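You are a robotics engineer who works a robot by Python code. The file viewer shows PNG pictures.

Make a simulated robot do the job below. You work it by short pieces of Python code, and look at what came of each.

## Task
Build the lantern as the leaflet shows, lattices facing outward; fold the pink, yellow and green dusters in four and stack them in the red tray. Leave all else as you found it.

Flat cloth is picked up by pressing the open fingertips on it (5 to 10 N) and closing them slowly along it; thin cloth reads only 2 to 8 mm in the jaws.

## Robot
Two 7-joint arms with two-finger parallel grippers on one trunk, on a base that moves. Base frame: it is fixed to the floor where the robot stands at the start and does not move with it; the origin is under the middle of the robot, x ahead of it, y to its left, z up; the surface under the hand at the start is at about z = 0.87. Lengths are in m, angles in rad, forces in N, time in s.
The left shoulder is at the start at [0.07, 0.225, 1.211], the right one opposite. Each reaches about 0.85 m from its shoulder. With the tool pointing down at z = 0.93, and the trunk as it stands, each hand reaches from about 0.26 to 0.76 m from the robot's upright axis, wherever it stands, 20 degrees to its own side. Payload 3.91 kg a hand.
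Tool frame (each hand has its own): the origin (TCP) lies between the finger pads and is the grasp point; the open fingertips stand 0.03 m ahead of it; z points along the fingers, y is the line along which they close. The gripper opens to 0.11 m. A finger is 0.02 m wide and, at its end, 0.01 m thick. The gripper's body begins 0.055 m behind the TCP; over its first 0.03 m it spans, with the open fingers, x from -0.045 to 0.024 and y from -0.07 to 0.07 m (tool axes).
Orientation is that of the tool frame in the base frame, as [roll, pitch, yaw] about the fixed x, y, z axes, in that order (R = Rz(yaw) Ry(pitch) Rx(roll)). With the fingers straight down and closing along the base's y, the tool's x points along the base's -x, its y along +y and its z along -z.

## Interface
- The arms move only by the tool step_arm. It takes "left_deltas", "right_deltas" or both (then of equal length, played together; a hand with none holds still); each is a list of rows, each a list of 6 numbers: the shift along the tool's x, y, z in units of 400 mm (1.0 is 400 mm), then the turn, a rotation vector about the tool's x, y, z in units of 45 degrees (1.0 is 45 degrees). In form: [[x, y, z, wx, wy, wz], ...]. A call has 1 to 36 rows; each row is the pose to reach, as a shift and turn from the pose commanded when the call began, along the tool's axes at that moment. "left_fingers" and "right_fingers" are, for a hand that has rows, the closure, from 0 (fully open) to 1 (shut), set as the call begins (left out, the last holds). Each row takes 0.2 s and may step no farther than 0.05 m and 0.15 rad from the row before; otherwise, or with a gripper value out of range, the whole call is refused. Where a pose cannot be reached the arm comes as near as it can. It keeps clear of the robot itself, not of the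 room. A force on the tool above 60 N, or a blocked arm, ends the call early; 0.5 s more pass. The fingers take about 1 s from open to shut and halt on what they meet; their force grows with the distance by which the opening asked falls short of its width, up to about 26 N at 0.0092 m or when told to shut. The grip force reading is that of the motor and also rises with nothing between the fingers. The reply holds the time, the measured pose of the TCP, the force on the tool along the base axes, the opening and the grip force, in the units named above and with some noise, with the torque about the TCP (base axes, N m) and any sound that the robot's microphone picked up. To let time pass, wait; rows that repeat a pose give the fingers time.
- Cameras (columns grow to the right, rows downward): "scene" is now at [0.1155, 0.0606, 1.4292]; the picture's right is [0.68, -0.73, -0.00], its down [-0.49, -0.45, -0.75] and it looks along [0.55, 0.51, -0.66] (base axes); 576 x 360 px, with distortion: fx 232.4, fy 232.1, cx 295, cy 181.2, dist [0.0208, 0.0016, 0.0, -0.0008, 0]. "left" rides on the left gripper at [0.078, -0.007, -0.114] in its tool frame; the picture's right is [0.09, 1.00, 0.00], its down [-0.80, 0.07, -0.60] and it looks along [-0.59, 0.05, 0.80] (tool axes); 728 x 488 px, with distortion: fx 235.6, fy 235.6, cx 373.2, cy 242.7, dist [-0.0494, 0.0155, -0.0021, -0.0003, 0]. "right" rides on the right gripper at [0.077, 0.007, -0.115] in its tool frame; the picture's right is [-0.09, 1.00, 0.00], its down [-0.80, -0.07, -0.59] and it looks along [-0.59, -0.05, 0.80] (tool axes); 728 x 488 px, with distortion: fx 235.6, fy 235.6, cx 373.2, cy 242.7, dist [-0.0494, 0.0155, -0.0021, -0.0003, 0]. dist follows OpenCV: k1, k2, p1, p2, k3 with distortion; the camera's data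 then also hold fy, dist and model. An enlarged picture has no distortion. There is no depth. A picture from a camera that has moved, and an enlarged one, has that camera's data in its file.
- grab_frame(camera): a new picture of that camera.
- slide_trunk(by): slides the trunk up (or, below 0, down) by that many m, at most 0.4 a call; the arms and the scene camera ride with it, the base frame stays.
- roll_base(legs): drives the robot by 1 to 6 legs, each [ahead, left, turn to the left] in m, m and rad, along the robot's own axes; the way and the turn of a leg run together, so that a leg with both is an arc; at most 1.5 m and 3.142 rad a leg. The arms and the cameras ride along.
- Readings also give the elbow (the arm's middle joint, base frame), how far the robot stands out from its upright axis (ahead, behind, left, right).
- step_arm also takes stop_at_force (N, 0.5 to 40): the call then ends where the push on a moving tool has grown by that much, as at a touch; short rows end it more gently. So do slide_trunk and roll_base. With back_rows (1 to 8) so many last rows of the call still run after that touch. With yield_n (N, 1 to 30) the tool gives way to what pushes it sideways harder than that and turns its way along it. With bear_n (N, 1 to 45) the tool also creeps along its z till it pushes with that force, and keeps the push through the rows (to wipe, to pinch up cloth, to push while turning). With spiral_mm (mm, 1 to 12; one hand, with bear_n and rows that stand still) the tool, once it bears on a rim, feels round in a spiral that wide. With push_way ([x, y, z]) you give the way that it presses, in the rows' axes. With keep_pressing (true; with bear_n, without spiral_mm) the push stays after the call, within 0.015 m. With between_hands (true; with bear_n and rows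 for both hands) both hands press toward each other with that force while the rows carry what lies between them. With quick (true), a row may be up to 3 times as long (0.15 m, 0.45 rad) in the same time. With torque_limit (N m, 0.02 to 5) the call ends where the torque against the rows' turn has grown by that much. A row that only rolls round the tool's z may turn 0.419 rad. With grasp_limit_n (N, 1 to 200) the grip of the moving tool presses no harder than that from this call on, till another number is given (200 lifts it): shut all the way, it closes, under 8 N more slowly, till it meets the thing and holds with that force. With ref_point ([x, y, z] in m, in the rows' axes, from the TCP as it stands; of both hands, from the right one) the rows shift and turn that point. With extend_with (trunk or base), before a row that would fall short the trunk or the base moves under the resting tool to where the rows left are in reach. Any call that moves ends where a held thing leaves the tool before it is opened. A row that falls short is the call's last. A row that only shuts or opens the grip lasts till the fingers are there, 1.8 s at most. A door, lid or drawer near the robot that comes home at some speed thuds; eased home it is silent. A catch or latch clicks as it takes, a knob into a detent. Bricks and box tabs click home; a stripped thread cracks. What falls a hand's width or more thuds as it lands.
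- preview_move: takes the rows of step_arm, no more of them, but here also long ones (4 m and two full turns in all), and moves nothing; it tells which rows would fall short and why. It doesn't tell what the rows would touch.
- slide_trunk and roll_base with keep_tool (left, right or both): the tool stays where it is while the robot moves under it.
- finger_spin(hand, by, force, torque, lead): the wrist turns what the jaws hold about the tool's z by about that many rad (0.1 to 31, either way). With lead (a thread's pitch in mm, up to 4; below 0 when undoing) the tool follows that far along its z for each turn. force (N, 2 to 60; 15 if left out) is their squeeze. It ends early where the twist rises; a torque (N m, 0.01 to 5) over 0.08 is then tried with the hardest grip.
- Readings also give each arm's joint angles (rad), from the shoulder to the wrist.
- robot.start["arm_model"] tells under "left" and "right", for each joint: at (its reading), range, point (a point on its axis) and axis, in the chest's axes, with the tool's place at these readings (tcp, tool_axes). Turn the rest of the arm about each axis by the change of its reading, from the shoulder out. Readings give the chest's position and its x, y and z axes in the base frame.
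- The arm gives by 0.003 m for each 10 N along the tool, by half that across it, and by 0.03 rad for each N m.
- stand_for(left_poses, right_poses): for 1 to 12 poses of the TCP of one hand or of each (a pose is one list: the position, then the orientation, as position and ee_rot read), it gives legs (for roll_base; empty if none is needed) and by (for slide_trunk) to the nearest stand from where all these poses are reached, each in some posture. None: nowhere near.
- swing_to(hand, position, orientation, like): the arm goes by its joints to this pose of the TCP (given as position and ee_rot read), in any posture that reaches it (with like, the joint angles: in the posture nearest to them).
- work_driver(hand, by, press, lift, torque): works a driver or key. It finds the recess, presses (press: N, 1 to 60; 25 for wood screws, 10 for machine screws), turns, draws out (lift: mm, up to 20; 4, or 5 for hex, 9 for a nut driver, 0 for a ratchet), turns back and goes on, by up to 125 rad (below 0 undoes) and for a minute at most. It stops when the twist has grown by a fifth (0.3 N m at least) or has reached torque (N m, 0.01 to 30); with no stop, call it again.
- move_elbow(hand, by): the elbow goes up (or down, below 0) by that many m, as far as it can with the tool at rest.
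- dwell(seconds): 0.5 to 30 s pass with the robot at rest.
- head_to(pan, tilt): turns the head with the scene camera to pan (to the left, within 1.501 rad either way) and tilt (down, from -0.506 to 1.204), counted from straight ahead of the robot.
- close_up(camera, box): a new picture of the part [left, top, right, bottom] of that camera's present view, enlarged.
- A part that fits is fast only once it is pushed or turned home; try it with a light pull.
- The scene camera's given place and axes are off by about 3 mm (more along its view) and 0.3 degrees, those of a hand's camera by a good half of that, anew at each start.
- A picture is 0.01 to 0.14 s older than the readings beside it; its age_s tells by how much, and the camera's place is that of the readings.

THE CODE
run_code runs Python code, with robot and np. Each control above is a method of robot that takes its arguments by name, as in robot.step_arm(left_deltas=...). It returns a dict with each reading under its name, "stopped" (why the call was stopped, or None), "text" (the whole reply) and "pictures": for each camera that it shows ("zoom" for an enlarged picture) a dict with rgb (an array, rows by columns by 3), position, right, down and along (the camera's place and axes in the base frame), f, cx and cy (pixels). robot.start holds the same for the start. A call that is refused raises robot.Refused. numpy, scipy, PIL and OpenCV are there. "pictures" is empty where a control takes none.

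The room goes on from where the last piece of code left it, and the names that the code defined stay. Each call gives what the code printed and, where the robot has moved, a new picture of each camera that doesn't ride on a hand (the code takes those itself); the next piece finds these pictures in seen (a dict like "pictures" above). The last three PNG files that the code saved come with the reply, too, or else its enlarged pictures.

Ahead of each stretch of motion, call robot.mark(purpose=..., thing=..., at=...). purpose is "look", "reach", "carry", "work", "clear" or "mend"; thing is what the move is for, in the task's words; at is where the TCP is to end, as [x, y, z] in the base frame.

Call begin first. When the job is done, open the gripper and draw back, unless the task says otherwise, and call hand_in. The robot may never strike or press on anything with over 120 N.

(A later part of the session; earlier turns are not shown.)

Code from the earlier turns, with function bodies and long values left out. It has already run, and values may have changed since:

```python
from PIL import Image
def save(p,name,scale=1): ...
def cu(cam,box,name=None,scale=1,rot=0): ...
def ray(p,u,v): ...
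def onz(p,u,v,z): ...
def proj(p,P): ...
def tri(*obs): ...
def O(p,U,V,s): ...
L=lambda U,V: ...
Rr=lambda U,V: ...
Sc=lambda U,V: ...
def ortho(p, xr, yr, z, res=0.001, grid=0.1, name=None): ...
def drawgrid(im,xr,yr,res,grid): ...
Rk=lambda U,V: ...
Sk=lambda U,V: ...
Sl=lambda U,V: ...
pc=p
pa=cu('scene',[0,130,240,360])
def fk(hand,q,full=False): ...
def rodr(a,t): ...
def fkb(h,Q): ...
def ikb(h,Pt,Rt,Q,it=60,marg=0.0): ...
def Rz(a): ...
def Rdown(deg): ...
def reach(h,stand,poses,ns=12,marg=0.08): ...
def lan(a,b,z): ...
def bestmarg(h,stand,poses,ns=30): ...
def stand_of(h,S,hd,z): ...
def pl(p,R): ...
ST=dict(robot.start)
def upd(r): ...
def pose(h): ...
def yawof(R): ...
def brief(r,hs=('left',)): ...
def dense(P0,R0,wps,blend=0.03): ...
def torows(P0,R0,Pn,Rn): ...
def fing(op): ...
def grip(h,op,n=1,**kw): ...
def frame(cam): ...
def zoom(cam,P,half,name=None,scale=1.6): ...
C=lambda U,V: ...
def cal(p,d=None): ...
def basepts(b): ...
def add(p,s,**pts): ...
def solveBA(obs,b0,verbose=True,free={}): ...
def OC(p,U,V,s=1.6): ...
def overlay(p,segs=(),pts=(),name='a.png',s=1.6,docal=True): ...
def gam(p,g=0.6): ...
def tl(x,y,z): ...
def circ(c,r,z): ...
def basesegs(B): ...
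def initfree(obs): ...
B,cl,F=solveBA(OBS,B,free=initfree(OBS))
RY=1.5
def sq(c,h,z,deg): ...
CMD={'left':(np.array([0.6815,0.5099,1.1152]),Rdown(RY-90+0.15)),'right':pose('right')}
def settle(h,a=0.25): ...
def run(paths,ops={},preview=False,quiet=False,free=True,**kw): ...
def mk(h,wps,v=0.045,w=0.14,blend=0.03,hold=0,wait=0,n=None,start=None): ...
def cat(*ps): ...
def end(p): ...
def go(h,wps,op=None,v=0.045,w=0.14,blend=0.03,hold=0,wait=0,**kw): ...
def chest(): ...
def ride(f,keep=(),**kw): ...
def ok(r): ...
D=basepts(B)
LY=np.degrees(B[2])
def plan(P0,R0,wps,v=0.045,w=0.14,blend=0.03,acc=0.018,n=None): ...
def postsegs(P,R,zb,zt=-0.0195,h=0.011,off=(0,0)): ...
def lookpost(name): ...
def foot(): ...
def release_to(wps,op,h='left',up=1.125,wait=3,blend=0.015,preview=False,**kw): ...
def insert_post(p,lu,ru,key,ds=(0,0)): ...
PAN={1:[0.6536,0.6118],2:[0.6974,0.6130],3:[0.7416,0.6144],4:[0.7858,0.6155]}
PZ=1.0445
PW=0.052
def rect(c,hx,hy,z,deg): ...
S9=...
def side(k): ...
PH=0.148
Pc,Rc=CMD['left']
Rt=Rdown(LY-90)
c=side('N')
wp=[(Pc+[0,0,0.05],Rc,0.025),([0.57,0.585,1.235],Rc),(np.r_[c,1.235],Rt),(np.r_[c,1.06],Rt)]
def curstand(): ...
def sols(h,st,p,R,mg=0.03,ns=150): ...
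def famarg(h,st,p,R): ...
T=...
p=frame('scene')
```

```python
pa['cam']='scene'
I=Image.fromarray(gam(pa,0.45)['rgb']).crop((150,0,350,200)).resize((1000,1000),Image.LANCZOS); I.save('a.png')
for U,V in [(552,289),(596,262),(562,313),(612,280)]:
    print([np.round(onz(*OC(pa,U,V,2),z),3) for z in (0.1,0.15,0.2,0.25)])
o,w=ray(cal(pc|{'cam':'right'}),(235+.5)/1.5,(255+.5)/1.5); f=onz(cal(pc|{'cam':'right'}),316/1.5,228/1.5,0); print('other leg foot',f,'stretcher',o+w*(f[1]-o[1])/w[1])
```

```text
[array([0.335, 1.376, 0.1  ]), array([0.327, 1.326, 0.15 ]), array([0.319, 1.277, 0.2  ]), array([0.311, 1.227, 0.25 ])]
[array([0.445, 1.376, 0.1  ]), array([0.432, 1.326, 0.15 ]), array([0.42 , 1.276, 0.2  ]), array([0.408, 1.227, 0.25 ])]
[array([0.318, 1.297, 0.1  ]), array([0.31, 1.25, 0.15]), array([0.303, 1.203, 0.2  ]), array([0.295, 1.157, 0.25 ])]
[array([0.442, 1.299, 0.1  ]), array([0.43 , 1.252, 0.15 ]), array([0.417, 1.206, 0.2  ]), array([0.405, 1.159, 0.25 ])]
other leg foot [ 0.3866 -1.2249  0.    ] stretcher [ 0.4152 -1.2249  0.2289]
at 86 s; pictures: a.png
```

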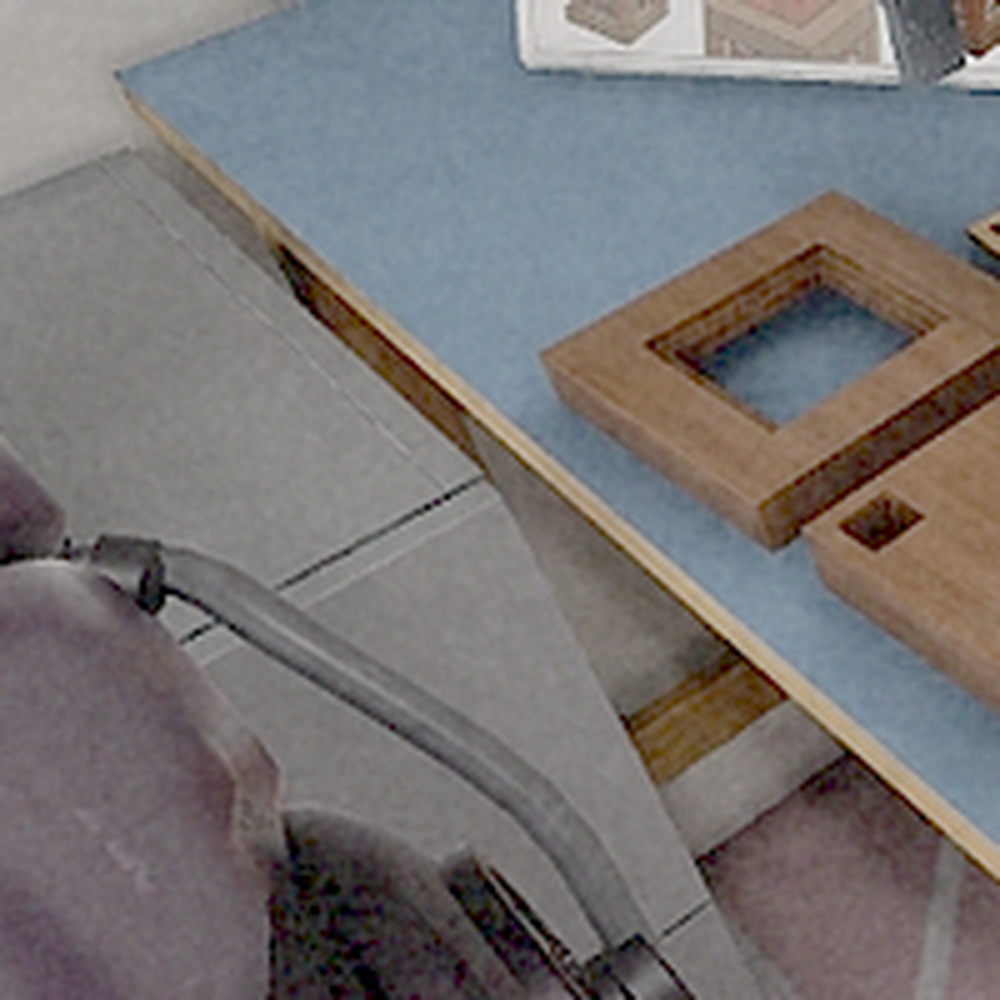

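```python
st=(0.11,0.06,0,1.443); print([famarg('left',st,*T[k])[0] for k in T])
def leg_to(x,y,hd):
    x0,y0,h0=ST['robot x, y, heading']; t=hd-h0
    d=Rz(-(h0+t/2))[:2,:2]@np.array([x-x0,y-y0])/np.sinc(t/2/np.pi)
    return [float(d[0]),float(d[1]),float(t)]
robot.mark(purpose='carry',thing='lattice',at=list(np.r_[side('N'),1.055]))
Pc,Rc=CMD['left']
wp=[(Pc+[0,0,0.05],Rc,0.025),([0.56,0.56,1.235],Rc)]
r=go('left',wp,blend=0.02)
ride(robot.roll_base,keep=('left',),legs=[leg_to(0.11,0.06,0.0)],keep_tool='left')
def pansegs(P,R,off=(0,0),ph=None):
    ph=PH if ph is None else ph
    T_=lambda x,y,z:P+R@np.array([x+off[0],y+off[1],z]); c=[(-PW,-.003),(-PW,.003),(PW,.003),(PW,-.003),(-PW,-.003)]
    return [[T_(x,y,ph) for x,y in c],[T_(x,y,-0.02) for x,y in c]]
P,R=pose('left')
S10={}
S10['r']=zoom('right',[P,P+[0,0,-0.15]],60); overlay(gam(S10['r']),pansegs(P,R),[],'a.png')
S10['l']=zoom('left',[P+R@[PW,0,PH],P+R@[PW,0,-0.02]],60); overlay(gam(S10['l']),pansegs(P,R),[],'b.png')
S10['s']=zoom('scene',[P,P+[0,0,-0.15]],48); overlay(gam(S10['s']),pansegs(P,R),[],'c.png',2);
```

```text
[0.2, 0.2, 0.3, 0.3, 0.25, -1, -1]
t 88.5 stopped: None
  left [0.5582 0.5591 1.2351] yaw -88.61 z [ 0.0036 -0.0019 -1.    ] F [0.2, -0.1, 0.5] T [0.25, -0.03, 0.19] open 0.0061 grip 15.6 q [ 0.86  2.02 -1.02  1.59 -1.45  0.28  0.12]
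  > left joints allow a turn about the tool's z of: [3.84, -2.793]
t 93.2 stopped: None
  left [0.5591 0.5591 1.2348] yaw -88.33 z [ 0.0036  0.0001 -1.    ] F [-1.3, 1.1, 1.3] T [-0.21, -0.08, 0.15] open 0.0061 grip 16.1 q [-0.52  2.08  0.27  1.56 -1.26  0.44  0.29]
  right [0.55   0.0681 1.5272] yaw -0.21 z [-0.002  -0.0036 -1.    ] F [-0.6, -2.1, 0.0] T [0.35, 0.09, 0.05] open 0.1099 grip 0.0 q [ 2.81 -0.17 -2.34  1.24 -1.37  1.44  2.59]
  robot [0.1056, 0.0561, -0.001] chest [0.11, 0.0619, 1.4425]
at 93 s; pictures: scene, a.png, b.png, c.png
```

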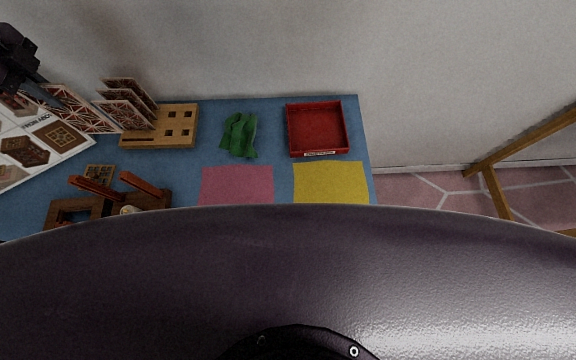

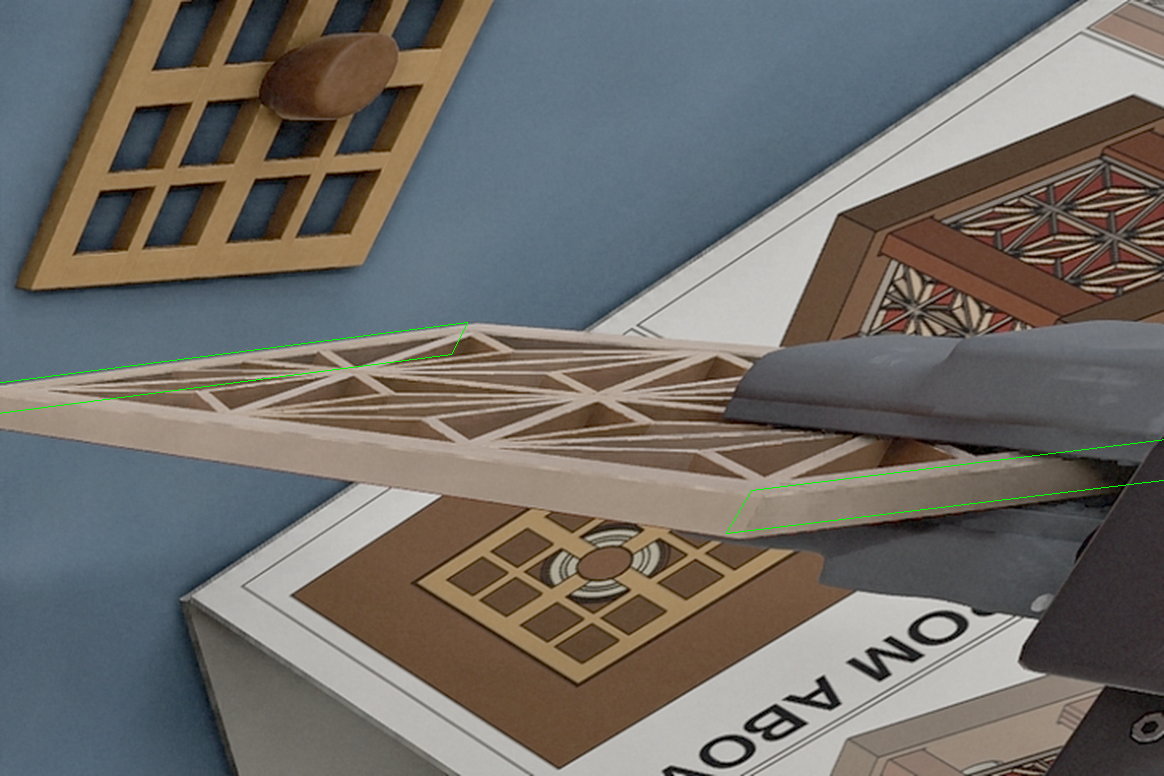

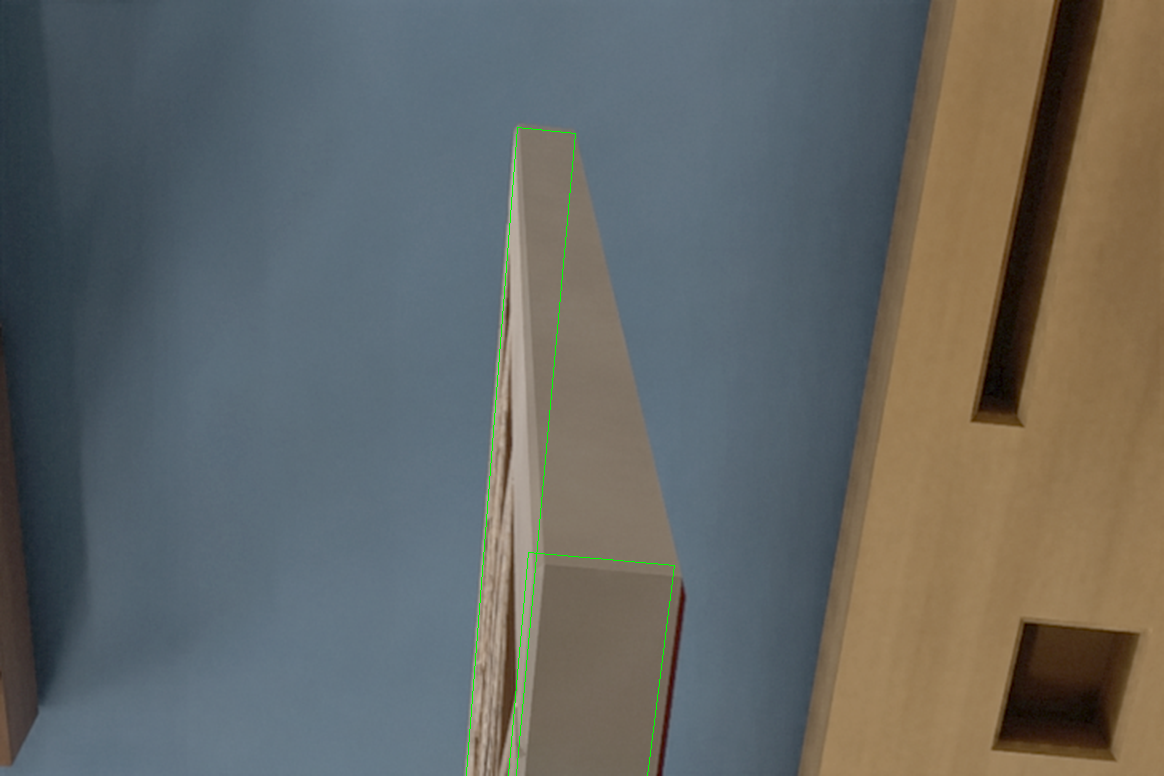

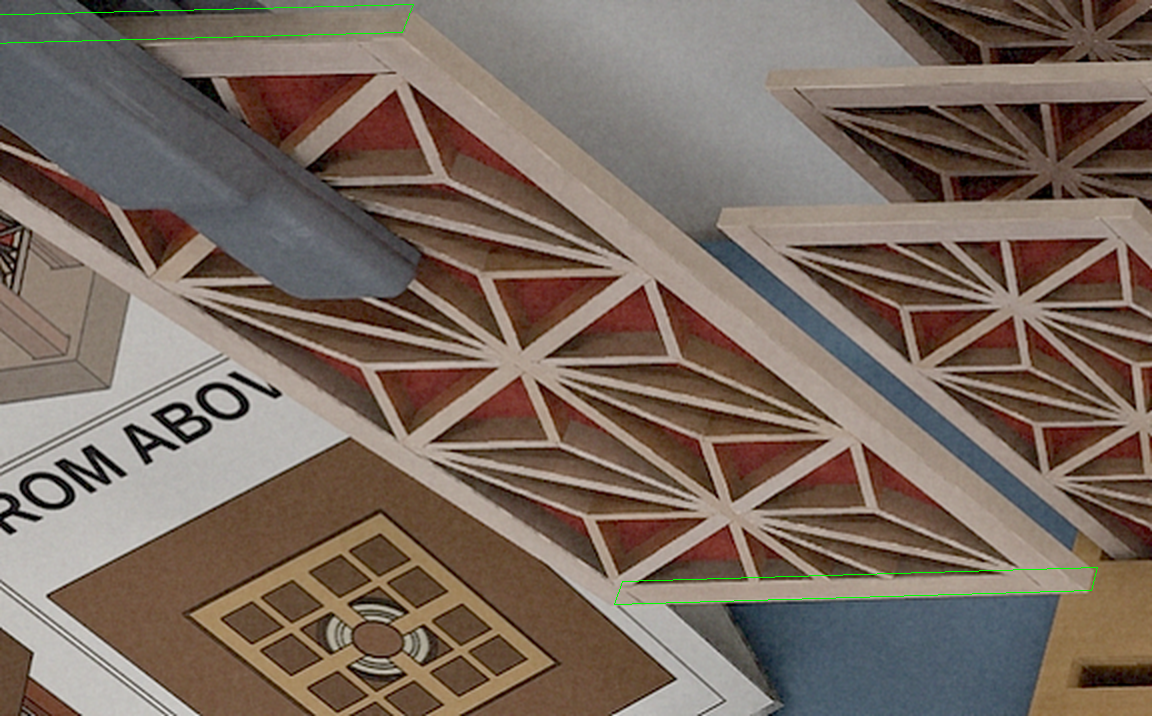

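```python
PH=0.147; PTZ=1.073
c=side('N'); Rt=Rdown(LY-90)
wp=[(np.r_[c,1.24]+[0.03,0.003,0],Rt),(np.r_[c,PTZ+PH+0.006],Rt,0.015)]
r=go('left',wp+[(np.r_[c,1.05],Rt)],preview=True,blend=0.015)
def posttop(key,z=None):
    # outline of a post top with its two grooves
    z=PTZ if z is None else z
    sx=-1 if key[1]=='p' else 1; sy=-1 if key[2]=='p' else 1; h=.011; g=.004; d=.0055
    pts=[(-h,-h),(h,-h),(h,-g),(h-d,-g),(h-d,g),(h,g),(h,h),(g,h),(g,h-d),(-g,h-d),(-g,h),(-h,h),(-h,-h)]
    return [np.r_[D[key][:2]+Rz(B[2])[:2,:2]@np.array([a*sx,b*sy]),z] for a,b in pts]
def lookpan(name,name2=None):
    P,R=pose('left'); segs=pansegs(P,R)[:1]+[posttop(k) for k in ['smm','smp','spm','spp']]
    p=zoom('left',[P+R@[PW,0,PH]],60); overlay(gam(p),segs,[],name)
    if name2:
        q=zoom('left',[P+R@[PW,0,PH],P+R@[-0.07,0,PH]],60); overlay(gam(q),segs,[],name2)
    return p
if ok(r):
    r=go('left',wp,blend=0.015,hold=1)
    S10['n']=lookpan('a.png','b.png')
```

```text
14 rows: every row is in reach
t 95.6 stopped: None
  left [0.3235 0.5382 1.2262] yaw -85.00 z [ 0.0036  0.0003 -1.    ] F [-0.3, 1.0, 0.6] T [-0.16, -0.08, 0.15] open 0.0061 grip 15.2 q [ 0.68  2.38 -0.97  2.33 -1.06  0.35  0.32]
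  > left joints allow a turn about the tool's z of: [3.316, -2.618]
at 96 s; pictures: scene, a.png, b.png
```

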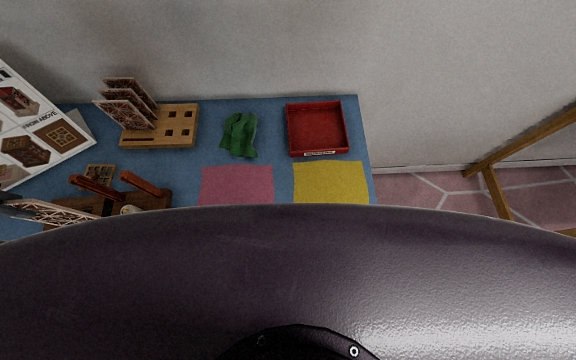

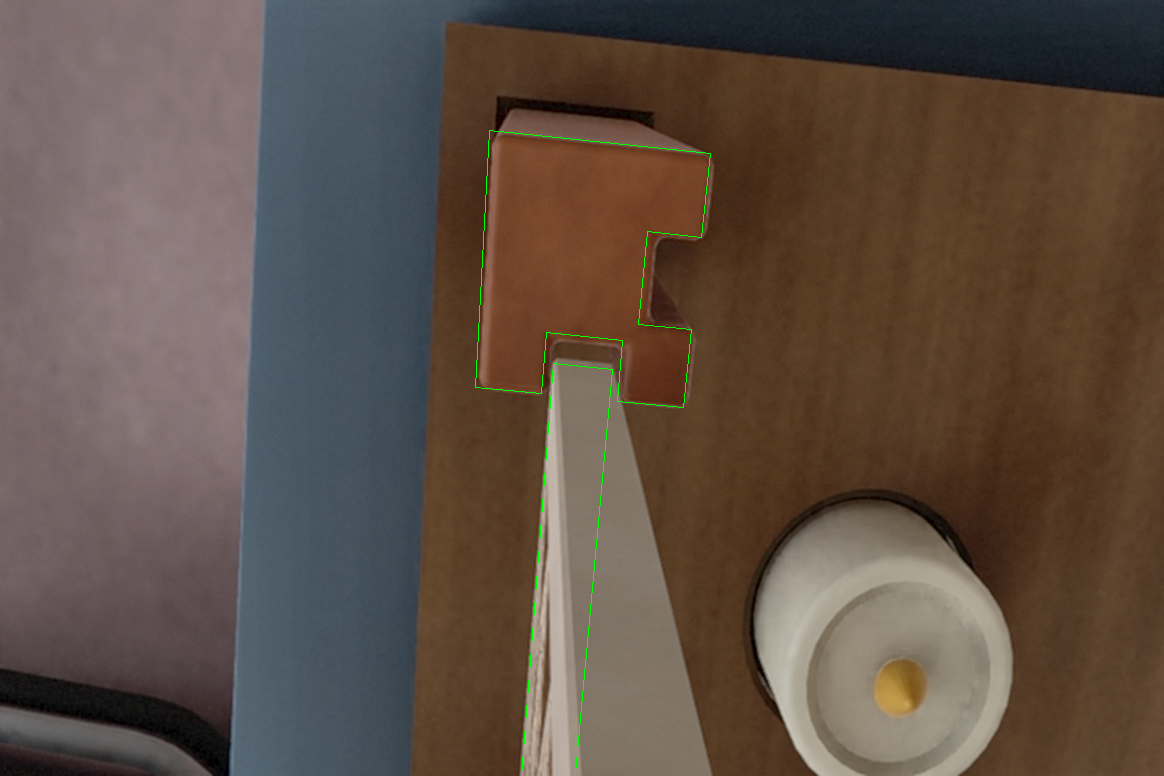

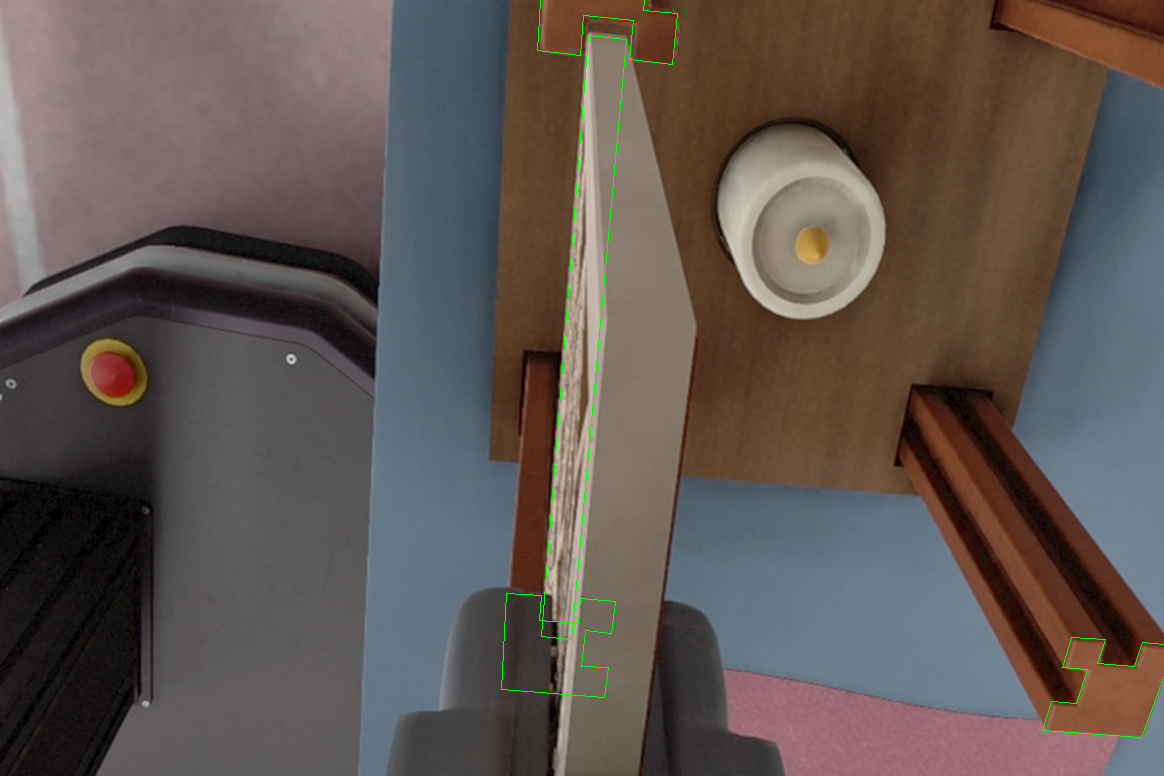

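```python
def lower_panel(dx,dy,dyaw=0,stop=6):
    Pc,Rc=CMD['left']; d=Rc@np.array([dx,dy,0]); d[2]=0; Rn=Rz(np.radians(dyaw))@Rc
    zt=B[3]+PH-0.005
    r=go('left',[(Pc+d+[0,0,-0.003],Rn,0.003),(Pc+d+[0,0,-0.015],Rn,0.003),(np.r_[(Pc+d)[:2],zt],Rn,0.012)],blend=0,stop_at_force=stop)
    P,R=pose('left'); print('panel bottom z',P[2]-PH)
    return r
r=lower_panel(0.0005,0.0005,0.1)
P,R=pose('left')
p=zoom('left',[P+R@[PW,0,0.0],P+R@[PW,0,PH]],90); overlay(gam(p),[posttop(k) for k in ['smm','smp','spm','spp']],[],'a.png');
```

```text
t 103.9 stopped: stopped in row 20 (left hand): the force on the tool changed by as much as was asked; the commanded pose now lies on the row's line, as far along as the tool got
  left [0.324  0.5399 1.0517] yaw -84.49 z [ 0.0018 -0.0018 -1.    ] F [1.2, -0.9, 2.2] T [0.22, 0.22, 0.04] open 0.0061 grip 15.6 q [ 0.51  1.97 -1.33  2.12 -0.73 -0.06  0.28]
  > left joints allow a turn about the tool's z of: [3.316, -2.793]
  > stopped in row 20 (left hand): the force on the tool changed by as much as was asked; the commanded pose now lies on the row's line, as far along as the tool got
panel bottom z 0.9047000000000001
at 104 s; pictures: scene, a.png
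```

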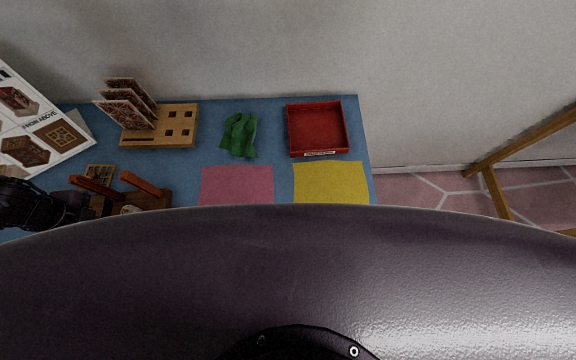

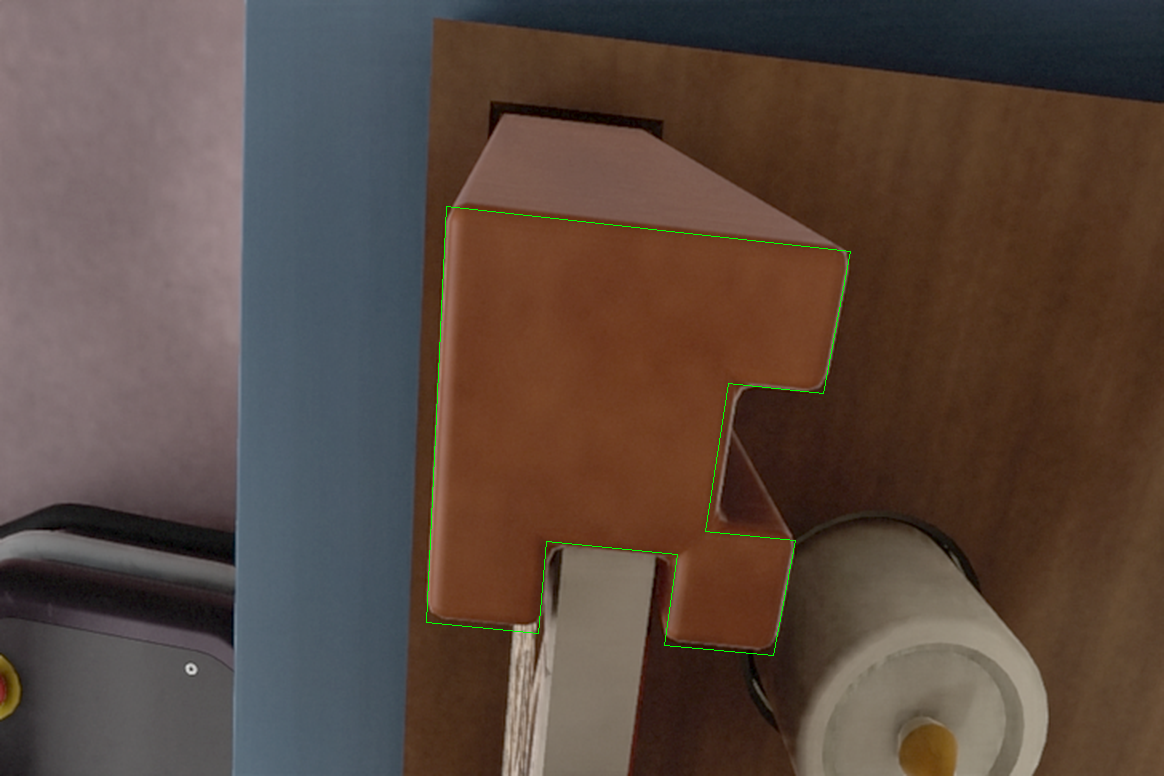

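```python
robot.mark(purpose='reach',thing='lattice',at=PAN[2]+[PZ-0.02])
wp=[(PAN[2]+[1.12],Rdown(RY-90)),(PAN[2]+[PZ-0.02],Rdown(RY-90),0.022)]
r=release_to(wp,0.026,preview=True)
def lookrack(k):
    P,R=pose('left')
    p=zoom('left',[P+R@[PW,0,-0.02],P+R@[0,0,0.0]],80); overlay(gam(p),[rect(PAN[j],0.003,PW,PZ,RY) for j in PAN if j>=k],[],'a.png')
if ok(r):
    r=release_to(wp,0.026)
    lookrack(2)
```

```text
20 rows: left hand would fall short: row 16, 17, 18, 19, 20 (row 16: joint 3 at its end (1 is at the shoulder); short by 0.019 m and 0.0 rad; another posture of the arm reaches the last pose; with extend_with the robot looks for a place from which the rows are in reach)
at 104 s; pictures: scene
```

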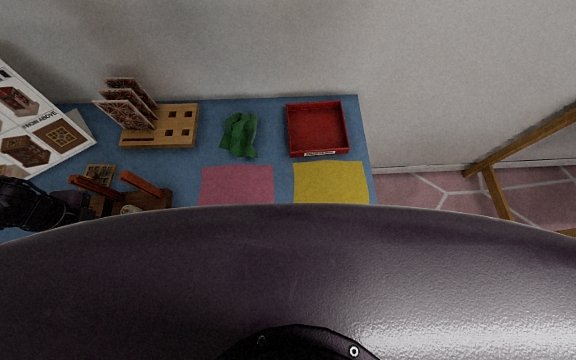

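```python
for z in [1.085,1.10,1.12]:
    wp=[(PAN[2]+[z],Rdown(RY-90))]
    Pc,Rc=CMD['left']
    wp=[([0.55,0.583,1.125],Rdown(RY-90))]+wp
    r=release_to(wp,0.026,preview=True)
    if ok(r): break
if ok(r):
    r=release_to(wp,0.026)
    P,R=pose('left')
    p=zoom('left',rect(PAN[2],0.02,PW,PZ,RY),80); overlay(gam(p),[rect(PAN[k],0.003,PW,PZ,RY) for k in (2,3,4)],[],'a.png')
    p=frame('left'); save(p,'b.png',1.5)
```

```text
16 rows: left hand would fall short: row 16 (row 16: joint 3 at its end (1 is at the shoulder); short by 0.009 m and 0.0 rad; another posture of the arm reaches the last pose; with extend_with the robot looks for a place from which the rows are in reach)
16 rows: left hand would fall short: row 16 (row 16: joint 3 at its end (1 is at the shoulder); short by 0.008 m and 0.0 rad; another posture of the arm reaches the last pose; with extend_with the robot looks for a place from which the rows are in reach)
16 rows: left hand would fall short: row 16 (row 16: joint 3 at its end (1 is at the shoulder); short by 0.008 m and 0.0 rad; another posture of the arm reaches the last pose; with extend_with the robot looks for a place from which the rows are in reach)
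at 104 s; pictures: scene
```

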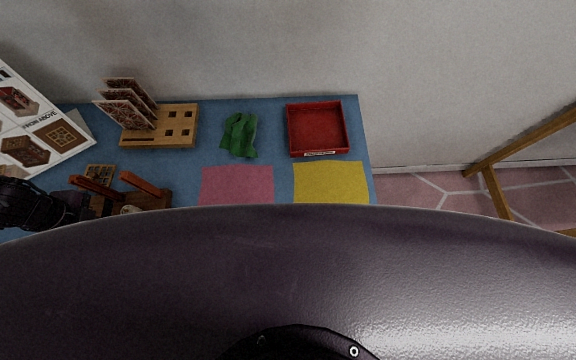

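```python
print(ST['left_elbow'],ST['left_joint angles'])
Rk_=Rdown(RY-90)
for name,wp,v in [('slow',[(PAN[2]+[1.11],Rk_)],0.02),('low',[([0.52,0.58,1.125],Rk_),(PAN[2]+[1.085],Rk_)],0.02),('left',[([0.55,0.68,1.125],Rk_),(PAN[2]+[1.10],Rk_)],0.04),
                  ('high',[([0.5,0.58,1.2],Rk_),(PAN[2]+[1.2],Rk_),(PAN[2]+[1.10],Rk_)],0.04),('right',[([0.55,0.5,1.125],Rk_),(PAN[2]+[1.10],Rk_)],0.04)]:
    print(name); r=release_to(wp,0.026,preview=True,v=v)
for z in [1.443,1.40,1.36]:
    st=curstand()[:3]+(z,)
    Q,PP=sols('left',st,PAN[2]+[PZ-0.02],Rk_,0.1)
    print(z,len(Q)); 
    for i in np.argsort(Q[:,2])[::max(1,len(Q)//5)]: print('   ',np.round(Q[i],2),np.round(PP[i,3],2))
```

```text
[0.132, 0.567, 1.532] [0.51, 1.97, -1.328, 2.121, -0.726, -0.061, 0.276]
slow
26 rows: left hand would fall short: row 26 (row 26: joint 3 at its end (1 is at the shoulder); short by 0.008 m and 0.0 rad; another posture of the arm reaches the last pose; with extend_with the robot looks for a place from which the rows are in reach)
low
26 rows: left hand would fall short: row 26 (row 26: joint 3 at its end (1 is at the shoulder); short by 0.009 m and 0.0 rad; another posture of the arm reaches the last pose; with extend_with the robot looks for a place from which the rows are in reach)
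left
18 rows: left hand would fall short: row 18 (row 18: joint 3 at its end (1 is at the shoulder); short by 0.01 m and 0.0 rad; another posture of the arm reaches the last pose; with extend_with the robot looks for a place from which the rows are in reach)
high
20 rows: left hand would fall short: row 17, 18, 19, 20 (row 17: joint 1, 2 at its end (1 is at the shoulder); short by 0.008 m and 0.0 rad; another posture of the arm reaches the last pose; with extend_with the robot looks for a place from which the rows are in reach)
right
18 rows: left hand would fall short: row 18 (row 18: joint 3 at its end (1 is at the shoulder); short by 0.008 m and 0.0 rad; another posture of the arm reaches the last pose; with extend_with the robot looks for a place from which the rows are in reach)
1.443 0
1.4 28
    [ 1.13  0.6   0.11  0.14 -0.58 -1.31 -1.57] [ 0.3   0.39 -0.09]
    [ 0.99  0.55  0.26  0.36 -0.45 -1.43 -1.7 ] [ 0.29  0.38 -0.12]
    [ 0.97  0.45  0.32  0.45  0.27 -1.48 -2.35] [ 0.3   0.36 -0.13]
    [ 0.94  0.46  0.32  0.48  0.14 -1.5  -2.24] [ 0.29  0.36 -0.14]
    [ 0.93  0.47  0.33  0.49  0.04 -1.5  -2.15] [ 0.29  0.36 -0.14]
    [ 1.12  0.45  0.33  0.23  0.56 -1.36 -2.63] [ 0.32  0.36 -0.1 ]
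1.36 17
    [ 1.09  0.61  0.21  0.31 -0.77 -1.46 -1.41] [ 0.29  0.4  -0.09]
    [ 1.09  0.43  0.26  0.39  0.7  -1.51 -2.75] [ 0.31  0.35 -0.11]
    [ 1.13  0.43  0.27  0.32  0.75 -1.47 -2.8 ] [ 0.32  0.35 -0.1 ]
    [ 1.21  0.44  0.3   0.19  0.81 -1.38 -2.86] [ 0.32  0.36 -0.08]
    [ 0.91  0.47  0.35  0.63 -0.07 -1.63 -2.05] [ 0.29  0.37 -0.15]
    [ 0.94  0.51  0.36  0.57 -0.41 -1.6  -1.75] [ 0.29  0.38 -0.14]
at 104 s; pictures: scene
```

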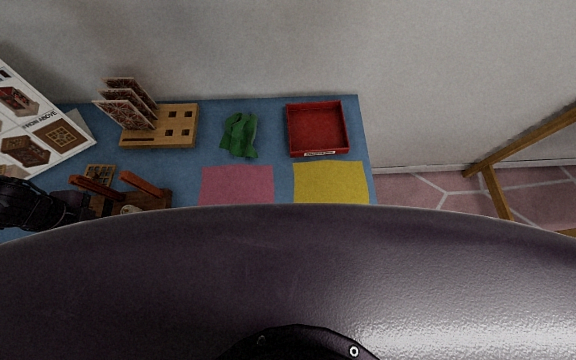

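```python
def famarg(h,st,p,R):
    for mg in [0.3,0.25,0.2,0.15,0.1,0.05,0.01]:
        e,Q,PP=reach(h,st,[(p,R)],ns=60,marg=mg); k=(e[0]<7e-4)&(Q[0][:,2]<-0.2)&(Q[0][:,4]<-0.1)&(Q[0][:,5]>-0.7)
        if k.any(): return mg,Q[0][k][0]
    return -1,None
T['Fl']=(np.r_[side('F'),1.05],Rdown(LY-270))
print(' '*30,list(T))
for st in [curstand(),(0.182,0.113,-0.1,1.443),(0.19,0.12,0,1.443),(0.20,0.13,0,1.443),(0.21,0.12,0,1.443),(0.19,0.12,-0.1,1.443),(0.22,0.14,0.1,1.443)]:
    S=np.array(st[:2])+Rz(st[2])[:2,:2]@[0.066,0.225]
    print(np.round(st,2),np.round(S,3),[famarg('left',st,*T[k])[0] for k in T],'leg %.3f'%np.hypot(st[0]-.33,st[1]+.145))
```

```text
['Nh', 'Rh', 'Fh', 'Lh', 'p2', 'p3', 'p4', 'Fl']
[ 0.11  0.06 -0.    1.44] [0.172 0.281] [0.2, 0.2, 0.3, 0.3, -1, -1, -1, 0.3] leg 0.301
[ 0.18  0.11 -0.1   1.44] [0.27 0.33] [-1, -1, 0.15, 0.1, 0.3, 0.3, 0.15, 0.3] leg 0.297
[0.19 0.12 0.   1.44] [0.256 0.345] [-1, -1, 0.15, 0.15, 0.3, 0.3, 0.01, 0.3] leg 0.300
[0.2  0.13 0.   1.44] [0.266 0.355] [-1, -1, 0.1, 0.1, 0.3, 0.3, 0.25, 0.3] leg 0.304
[0.21 0.12 0.   1.44] [0.276 0.345] [-1, -1, 0.1, 0.15, 0.3, 0.3, 0.3, 0.3] leg 0.291
[ 0.19  0.12 -0.1   1.44] [0.278 0.337] [-1, -1, 0.1, 0.05, 0.3, 0.3, 0.3, 0.3] leg 0.300
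[0.22 0.14 0.1  1.44] [0.263 0.37 ] [-1, -1, 0.05, 0.1, 0.3, 0.3, 0.3, 0.3] leg 0.305
at 104 s; pictures: none, as the robot has not moved
```

```python
robot.mark(purpose='reach',thing='lattice',at=PAN[2]+[PZ-0.02])
r=release_to([],0.026,up=1.125)
ride(robot.roll_base,legs=[leg_to(0.205,0.125,0.0)])
wp=[([0.60,0.611,1.125],Rk_),(PAN[2]+[1.10],Rk_),(PAN[2]+[PZ-0.02],Rk_,0.022)]
r=go('left',wp,blend=0.015,preview=True)
if ok(r):
    r=go('left',wp,blend=0.015,op=0.022)
    lookrack(2)
    p=frame('left'); save(p,'b.png',1.5)
```

```text
t 106.7 stopped: None
  left [0.3238 0.5397 1.1251] yaw -84.49 z [ 0.0018 -0.0018 -1.    ] F [-1.8, -0.1, 1.0] T [0.14, -0.22, 0.08] open 0.0261 grip 0.0 q [ 0.57  2.16 -1.2   2.24 -0.86  0.08  0.32]
  > left joints allow a turn about the tool's z of: [3.491, -2.793]
t 108.6 stopped: None
  left [0.4278 0.6108 1.1235] yaw -84.72 z [-0.0012 -0.0041 -1.    ] F [-0.3, -1.2, 0.4] T [0.28, 0.0, 0.18] open 0.0261 grip 0.1 q [ 0.57  2.17 -1.2   2.25 -0.86  0.08  0.32]
  right [0.6529 0.1399 1.5257] yaw -0.38 z [-0.004  -0.0066 -1.    ] F [2.5, -0.9, -1.1] T [-0.03, 0.4, -0.05] open 0.1099 grip 0.1 q [ 2.81 -0.17 -2.34  1.24 -1.37  1.44  2.58]
  robot [0.204, 0.1304, -0.007] chest [0.2119, 0.1356, 1.4429]
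12 rows: every row is in reach
t 112.3 stopped: None
  left [0.6948 0.6117 1.0245] yaw -88.10 z [ 0.0017 -0.0029 -1.    ] F [-1.0, 0.9, 1.2] T [-0.05, -0.01, 0.08] open 0.022 grip 0.0 q [ 1.18  1.1  -1.5   1.16 -1.24 -0.05  0.08]
  > left joints allow a turn about the tool's z of: [3.316, -2.967]
at 112 s; pictures: scene, a.png, b.png
```

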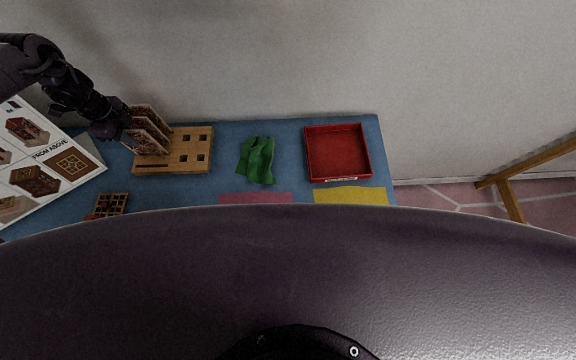

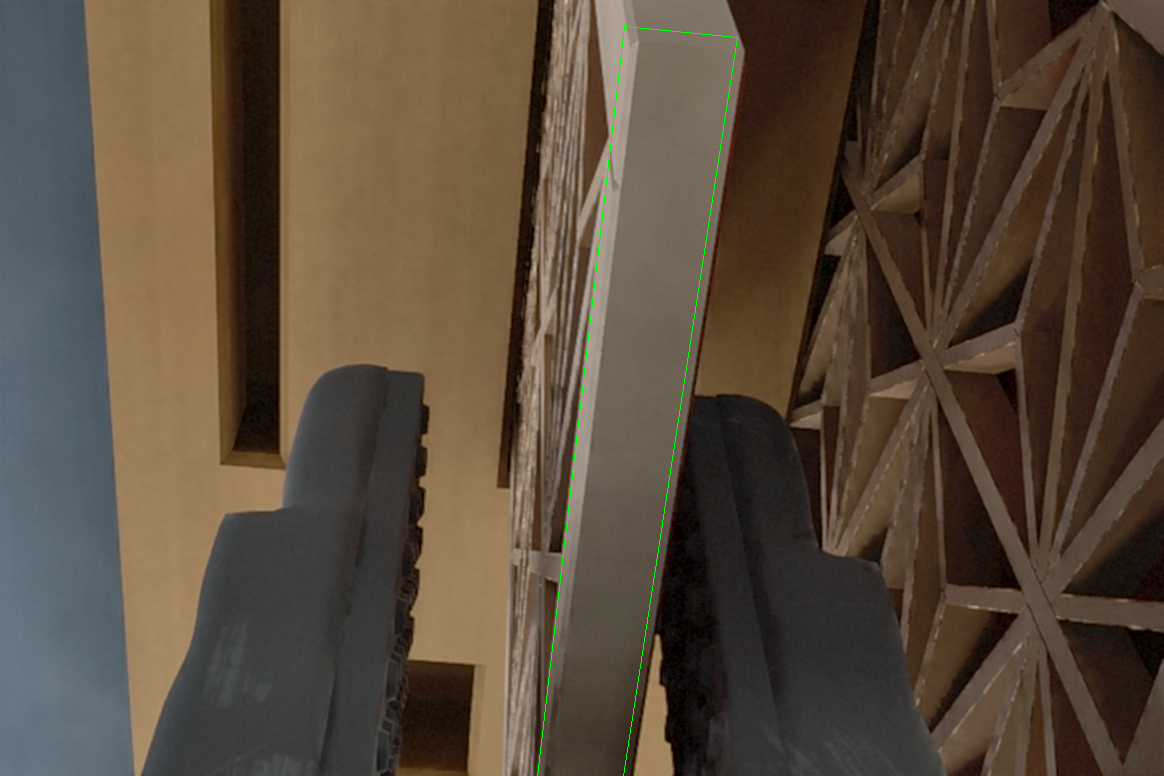

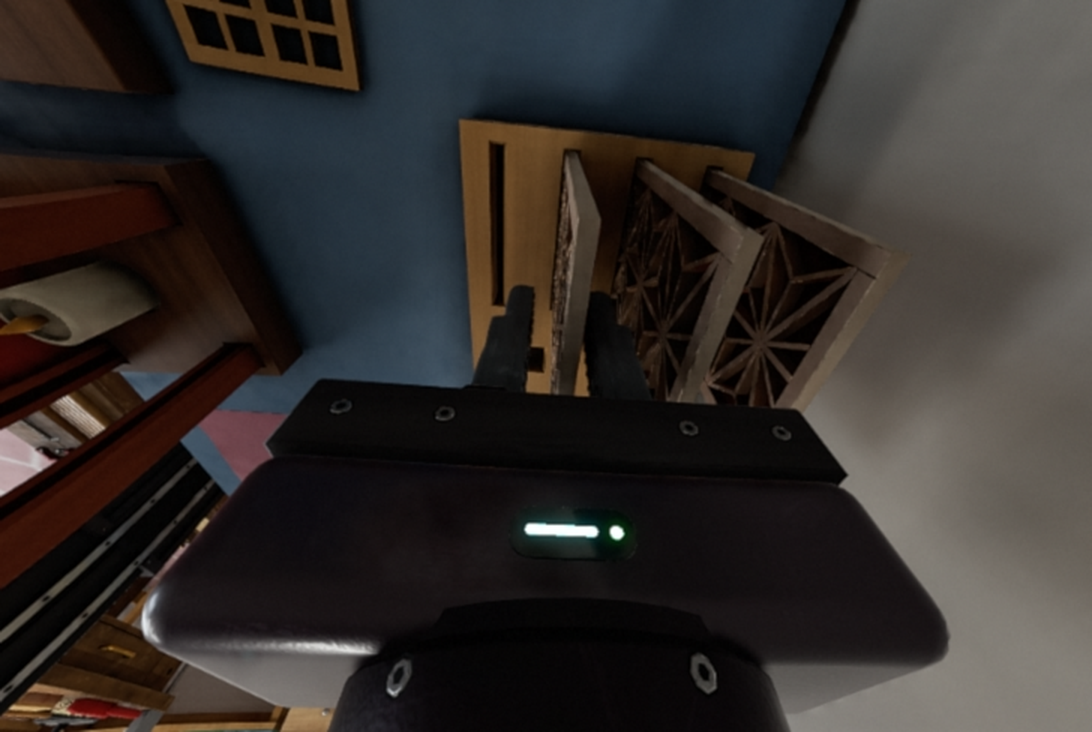

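```python
def pinch(k):
    P,R=pose('left'); Pc,Rc=CMD['left']; d=np.r_[PAN[k],P[2]]-P
    r=run({'left':(np.array([Pc+d]*2),np.array([Rc]*2))},{'left':0.0},grasp_limit_n=16,free=False)
    if ST['left_opening']>0.008: r=grip('left',0.0)
    P,R=pose('left'); CMD['left']=(0.5*(P+CMD['left'][0]),CMD['left'][1])
    o=R.T@(np.r_[PAN[k],PZ]-P); print('panel top centre in tool',o); return o
o=pinch(2)
c=side('F'); Rt=Rdown(LY-270)
robot.mark(purpose='carry',thing='lattice',at=list(np.r_[c,1.052]))
Pc,Rc=CMD['left']
wp=[(Pc+[0,0,0.05],Rc,0.025),([0.645,0.60,1.14],Rdown(-115)),([0.56,0.58,1.235],Rdown(-190)),(np.r_[c,1.24]+[0.02,0.004,0],Rt),(np.r_[c,PTZ+PH+0.006],Rt,0.015)]
r=go('left',wp+[(np.r_[c,1.05],Rt)],preview=True,blend=0.015)
```

```text
t 113.6 stopped: None
  left [0.6978 0.6133 1.0251] yaw -88.10 z [-0.0037  0.0019 -1.    ] F [0.4, 0.0, 1.5] T [0.36, 0.07, 0.03] open 0.0058 grip 24.2 q [ 1.18  1.09 -1.5   1.13 -1.25 -0.05  0.07]
  > left joints allow a turn about the tool's z of: [3.316, -3.142]
panel top centre in tool [-0.0002 -0.0005 -0.0194]
33 rows: left hand would fall short: row 11, 12, 13, 14, 15, 16, 17, 18, 19, 20, 21, 22, 23, 24, 25, 26, 27, 28, 29, 30, 31, 32, 33 (row 11: joint 3, 5 at its end (1 is at the shoulder); short by 0.007 m and 0.07 rad; another posture of the arm reaches the last pose; with extend_with the robot looks for a place from which the rows are in reach)
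at 114 s; pictures: scene
```

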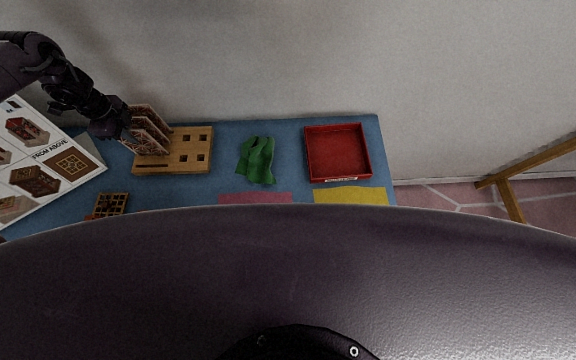

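```python
cands={
 'a':[([0.62,0.61,1.10],Rdown(-115)),([0.53,0.60,1.13],Rdown(-180)),([0.50,0.58,1.235],Rdown(-245))],
 'b':[([0.60,0.62,1.09],Rdown(-125)),([0.525,0.60,1.10],Rdown(-200)),([0.49,0.58,1.235],Rdown(-255))],
 'c':[([0.60,0.60,1.12],Rdown(-125)),([0.53,0.57,1.17],Rdown(-200)),([0.49,0.56,1.235],Rdown(-250))],
}
for k,mid in cands.items():
    wp=[(Pc+[0,0,0.05],Rc,0.025)]+mid+[(np.r_[c,1.238]+[0.015,0.006,0],Rt),(np.r_[c,PTZ+PH+0.006],Rt,0.015)]
    path=mk('left',wp,blend=0.015); n=len(path[0])
    ext=(np.r_[path[0],[np.r_[c,z] for z in (1.18,1.12,1.05)]],np.r_[path[1],[Rt]*3])
    print(k,n); r=run({'left':ext},preview=True)
```

```text
a 27
30 rows: every row is in reach
b 27
30 rows: every row is in reach
c 27
30 rows: every row is in reach
at 114 s; pictures: scene
```

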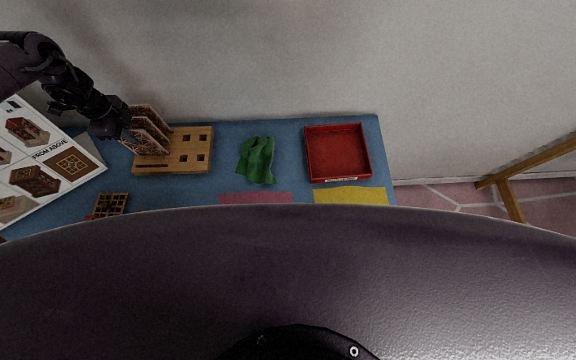

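```python
mid=[([0.61,0.60,1.115],Rdown(-120)),([0.54,0.575,1.17],Rdown(-195)),([0.50,0.56,1.24],Rdown(-248))]
wp=[(Pc+[0,0,0.05],Rc,0.025)]+mid+[(np.r_[c,1.24]+[0.015,0.004,0],Rt),(np.r_[c,PTZ+PH+0.006],Rt,0.015)]
def preview_with_descent(wp,c,Rt,**kw):
    path=mk('left',wp,**kw)
    return run({'left':(np.r_[path[0],[np.r_[c,z] for z in (1.18,1.12,1.05)]],np.r_[path[1],[Rt]*3])},preview=True)
r=preview_with_descent(wp,c,Rt,blend=0.015)
if ok(r):
    r=go('left',wp,blend=0.015,hold=1)
    S10['f']=lookpan('a.png','b.png')
```

```text
30 rows: every row is in reach
t 119.4 stopped: None
  left [0.4391 0.5487 1.2265] yaw 95.20 z [ 0.0006 -0.002  -1.    ] F [-0.1, -0.2, 0.7] T [0.14, 0.1, 0.06] open 0.0058 grip 16.2 q [ 0.7   2.29 -0.84  2.47 -1.14  0.32 -2.59]
  > left joints allow a turn about the tool's z of: [0.349, -5.585]
at 119 s; pictures: scene, a.png, b.png
```

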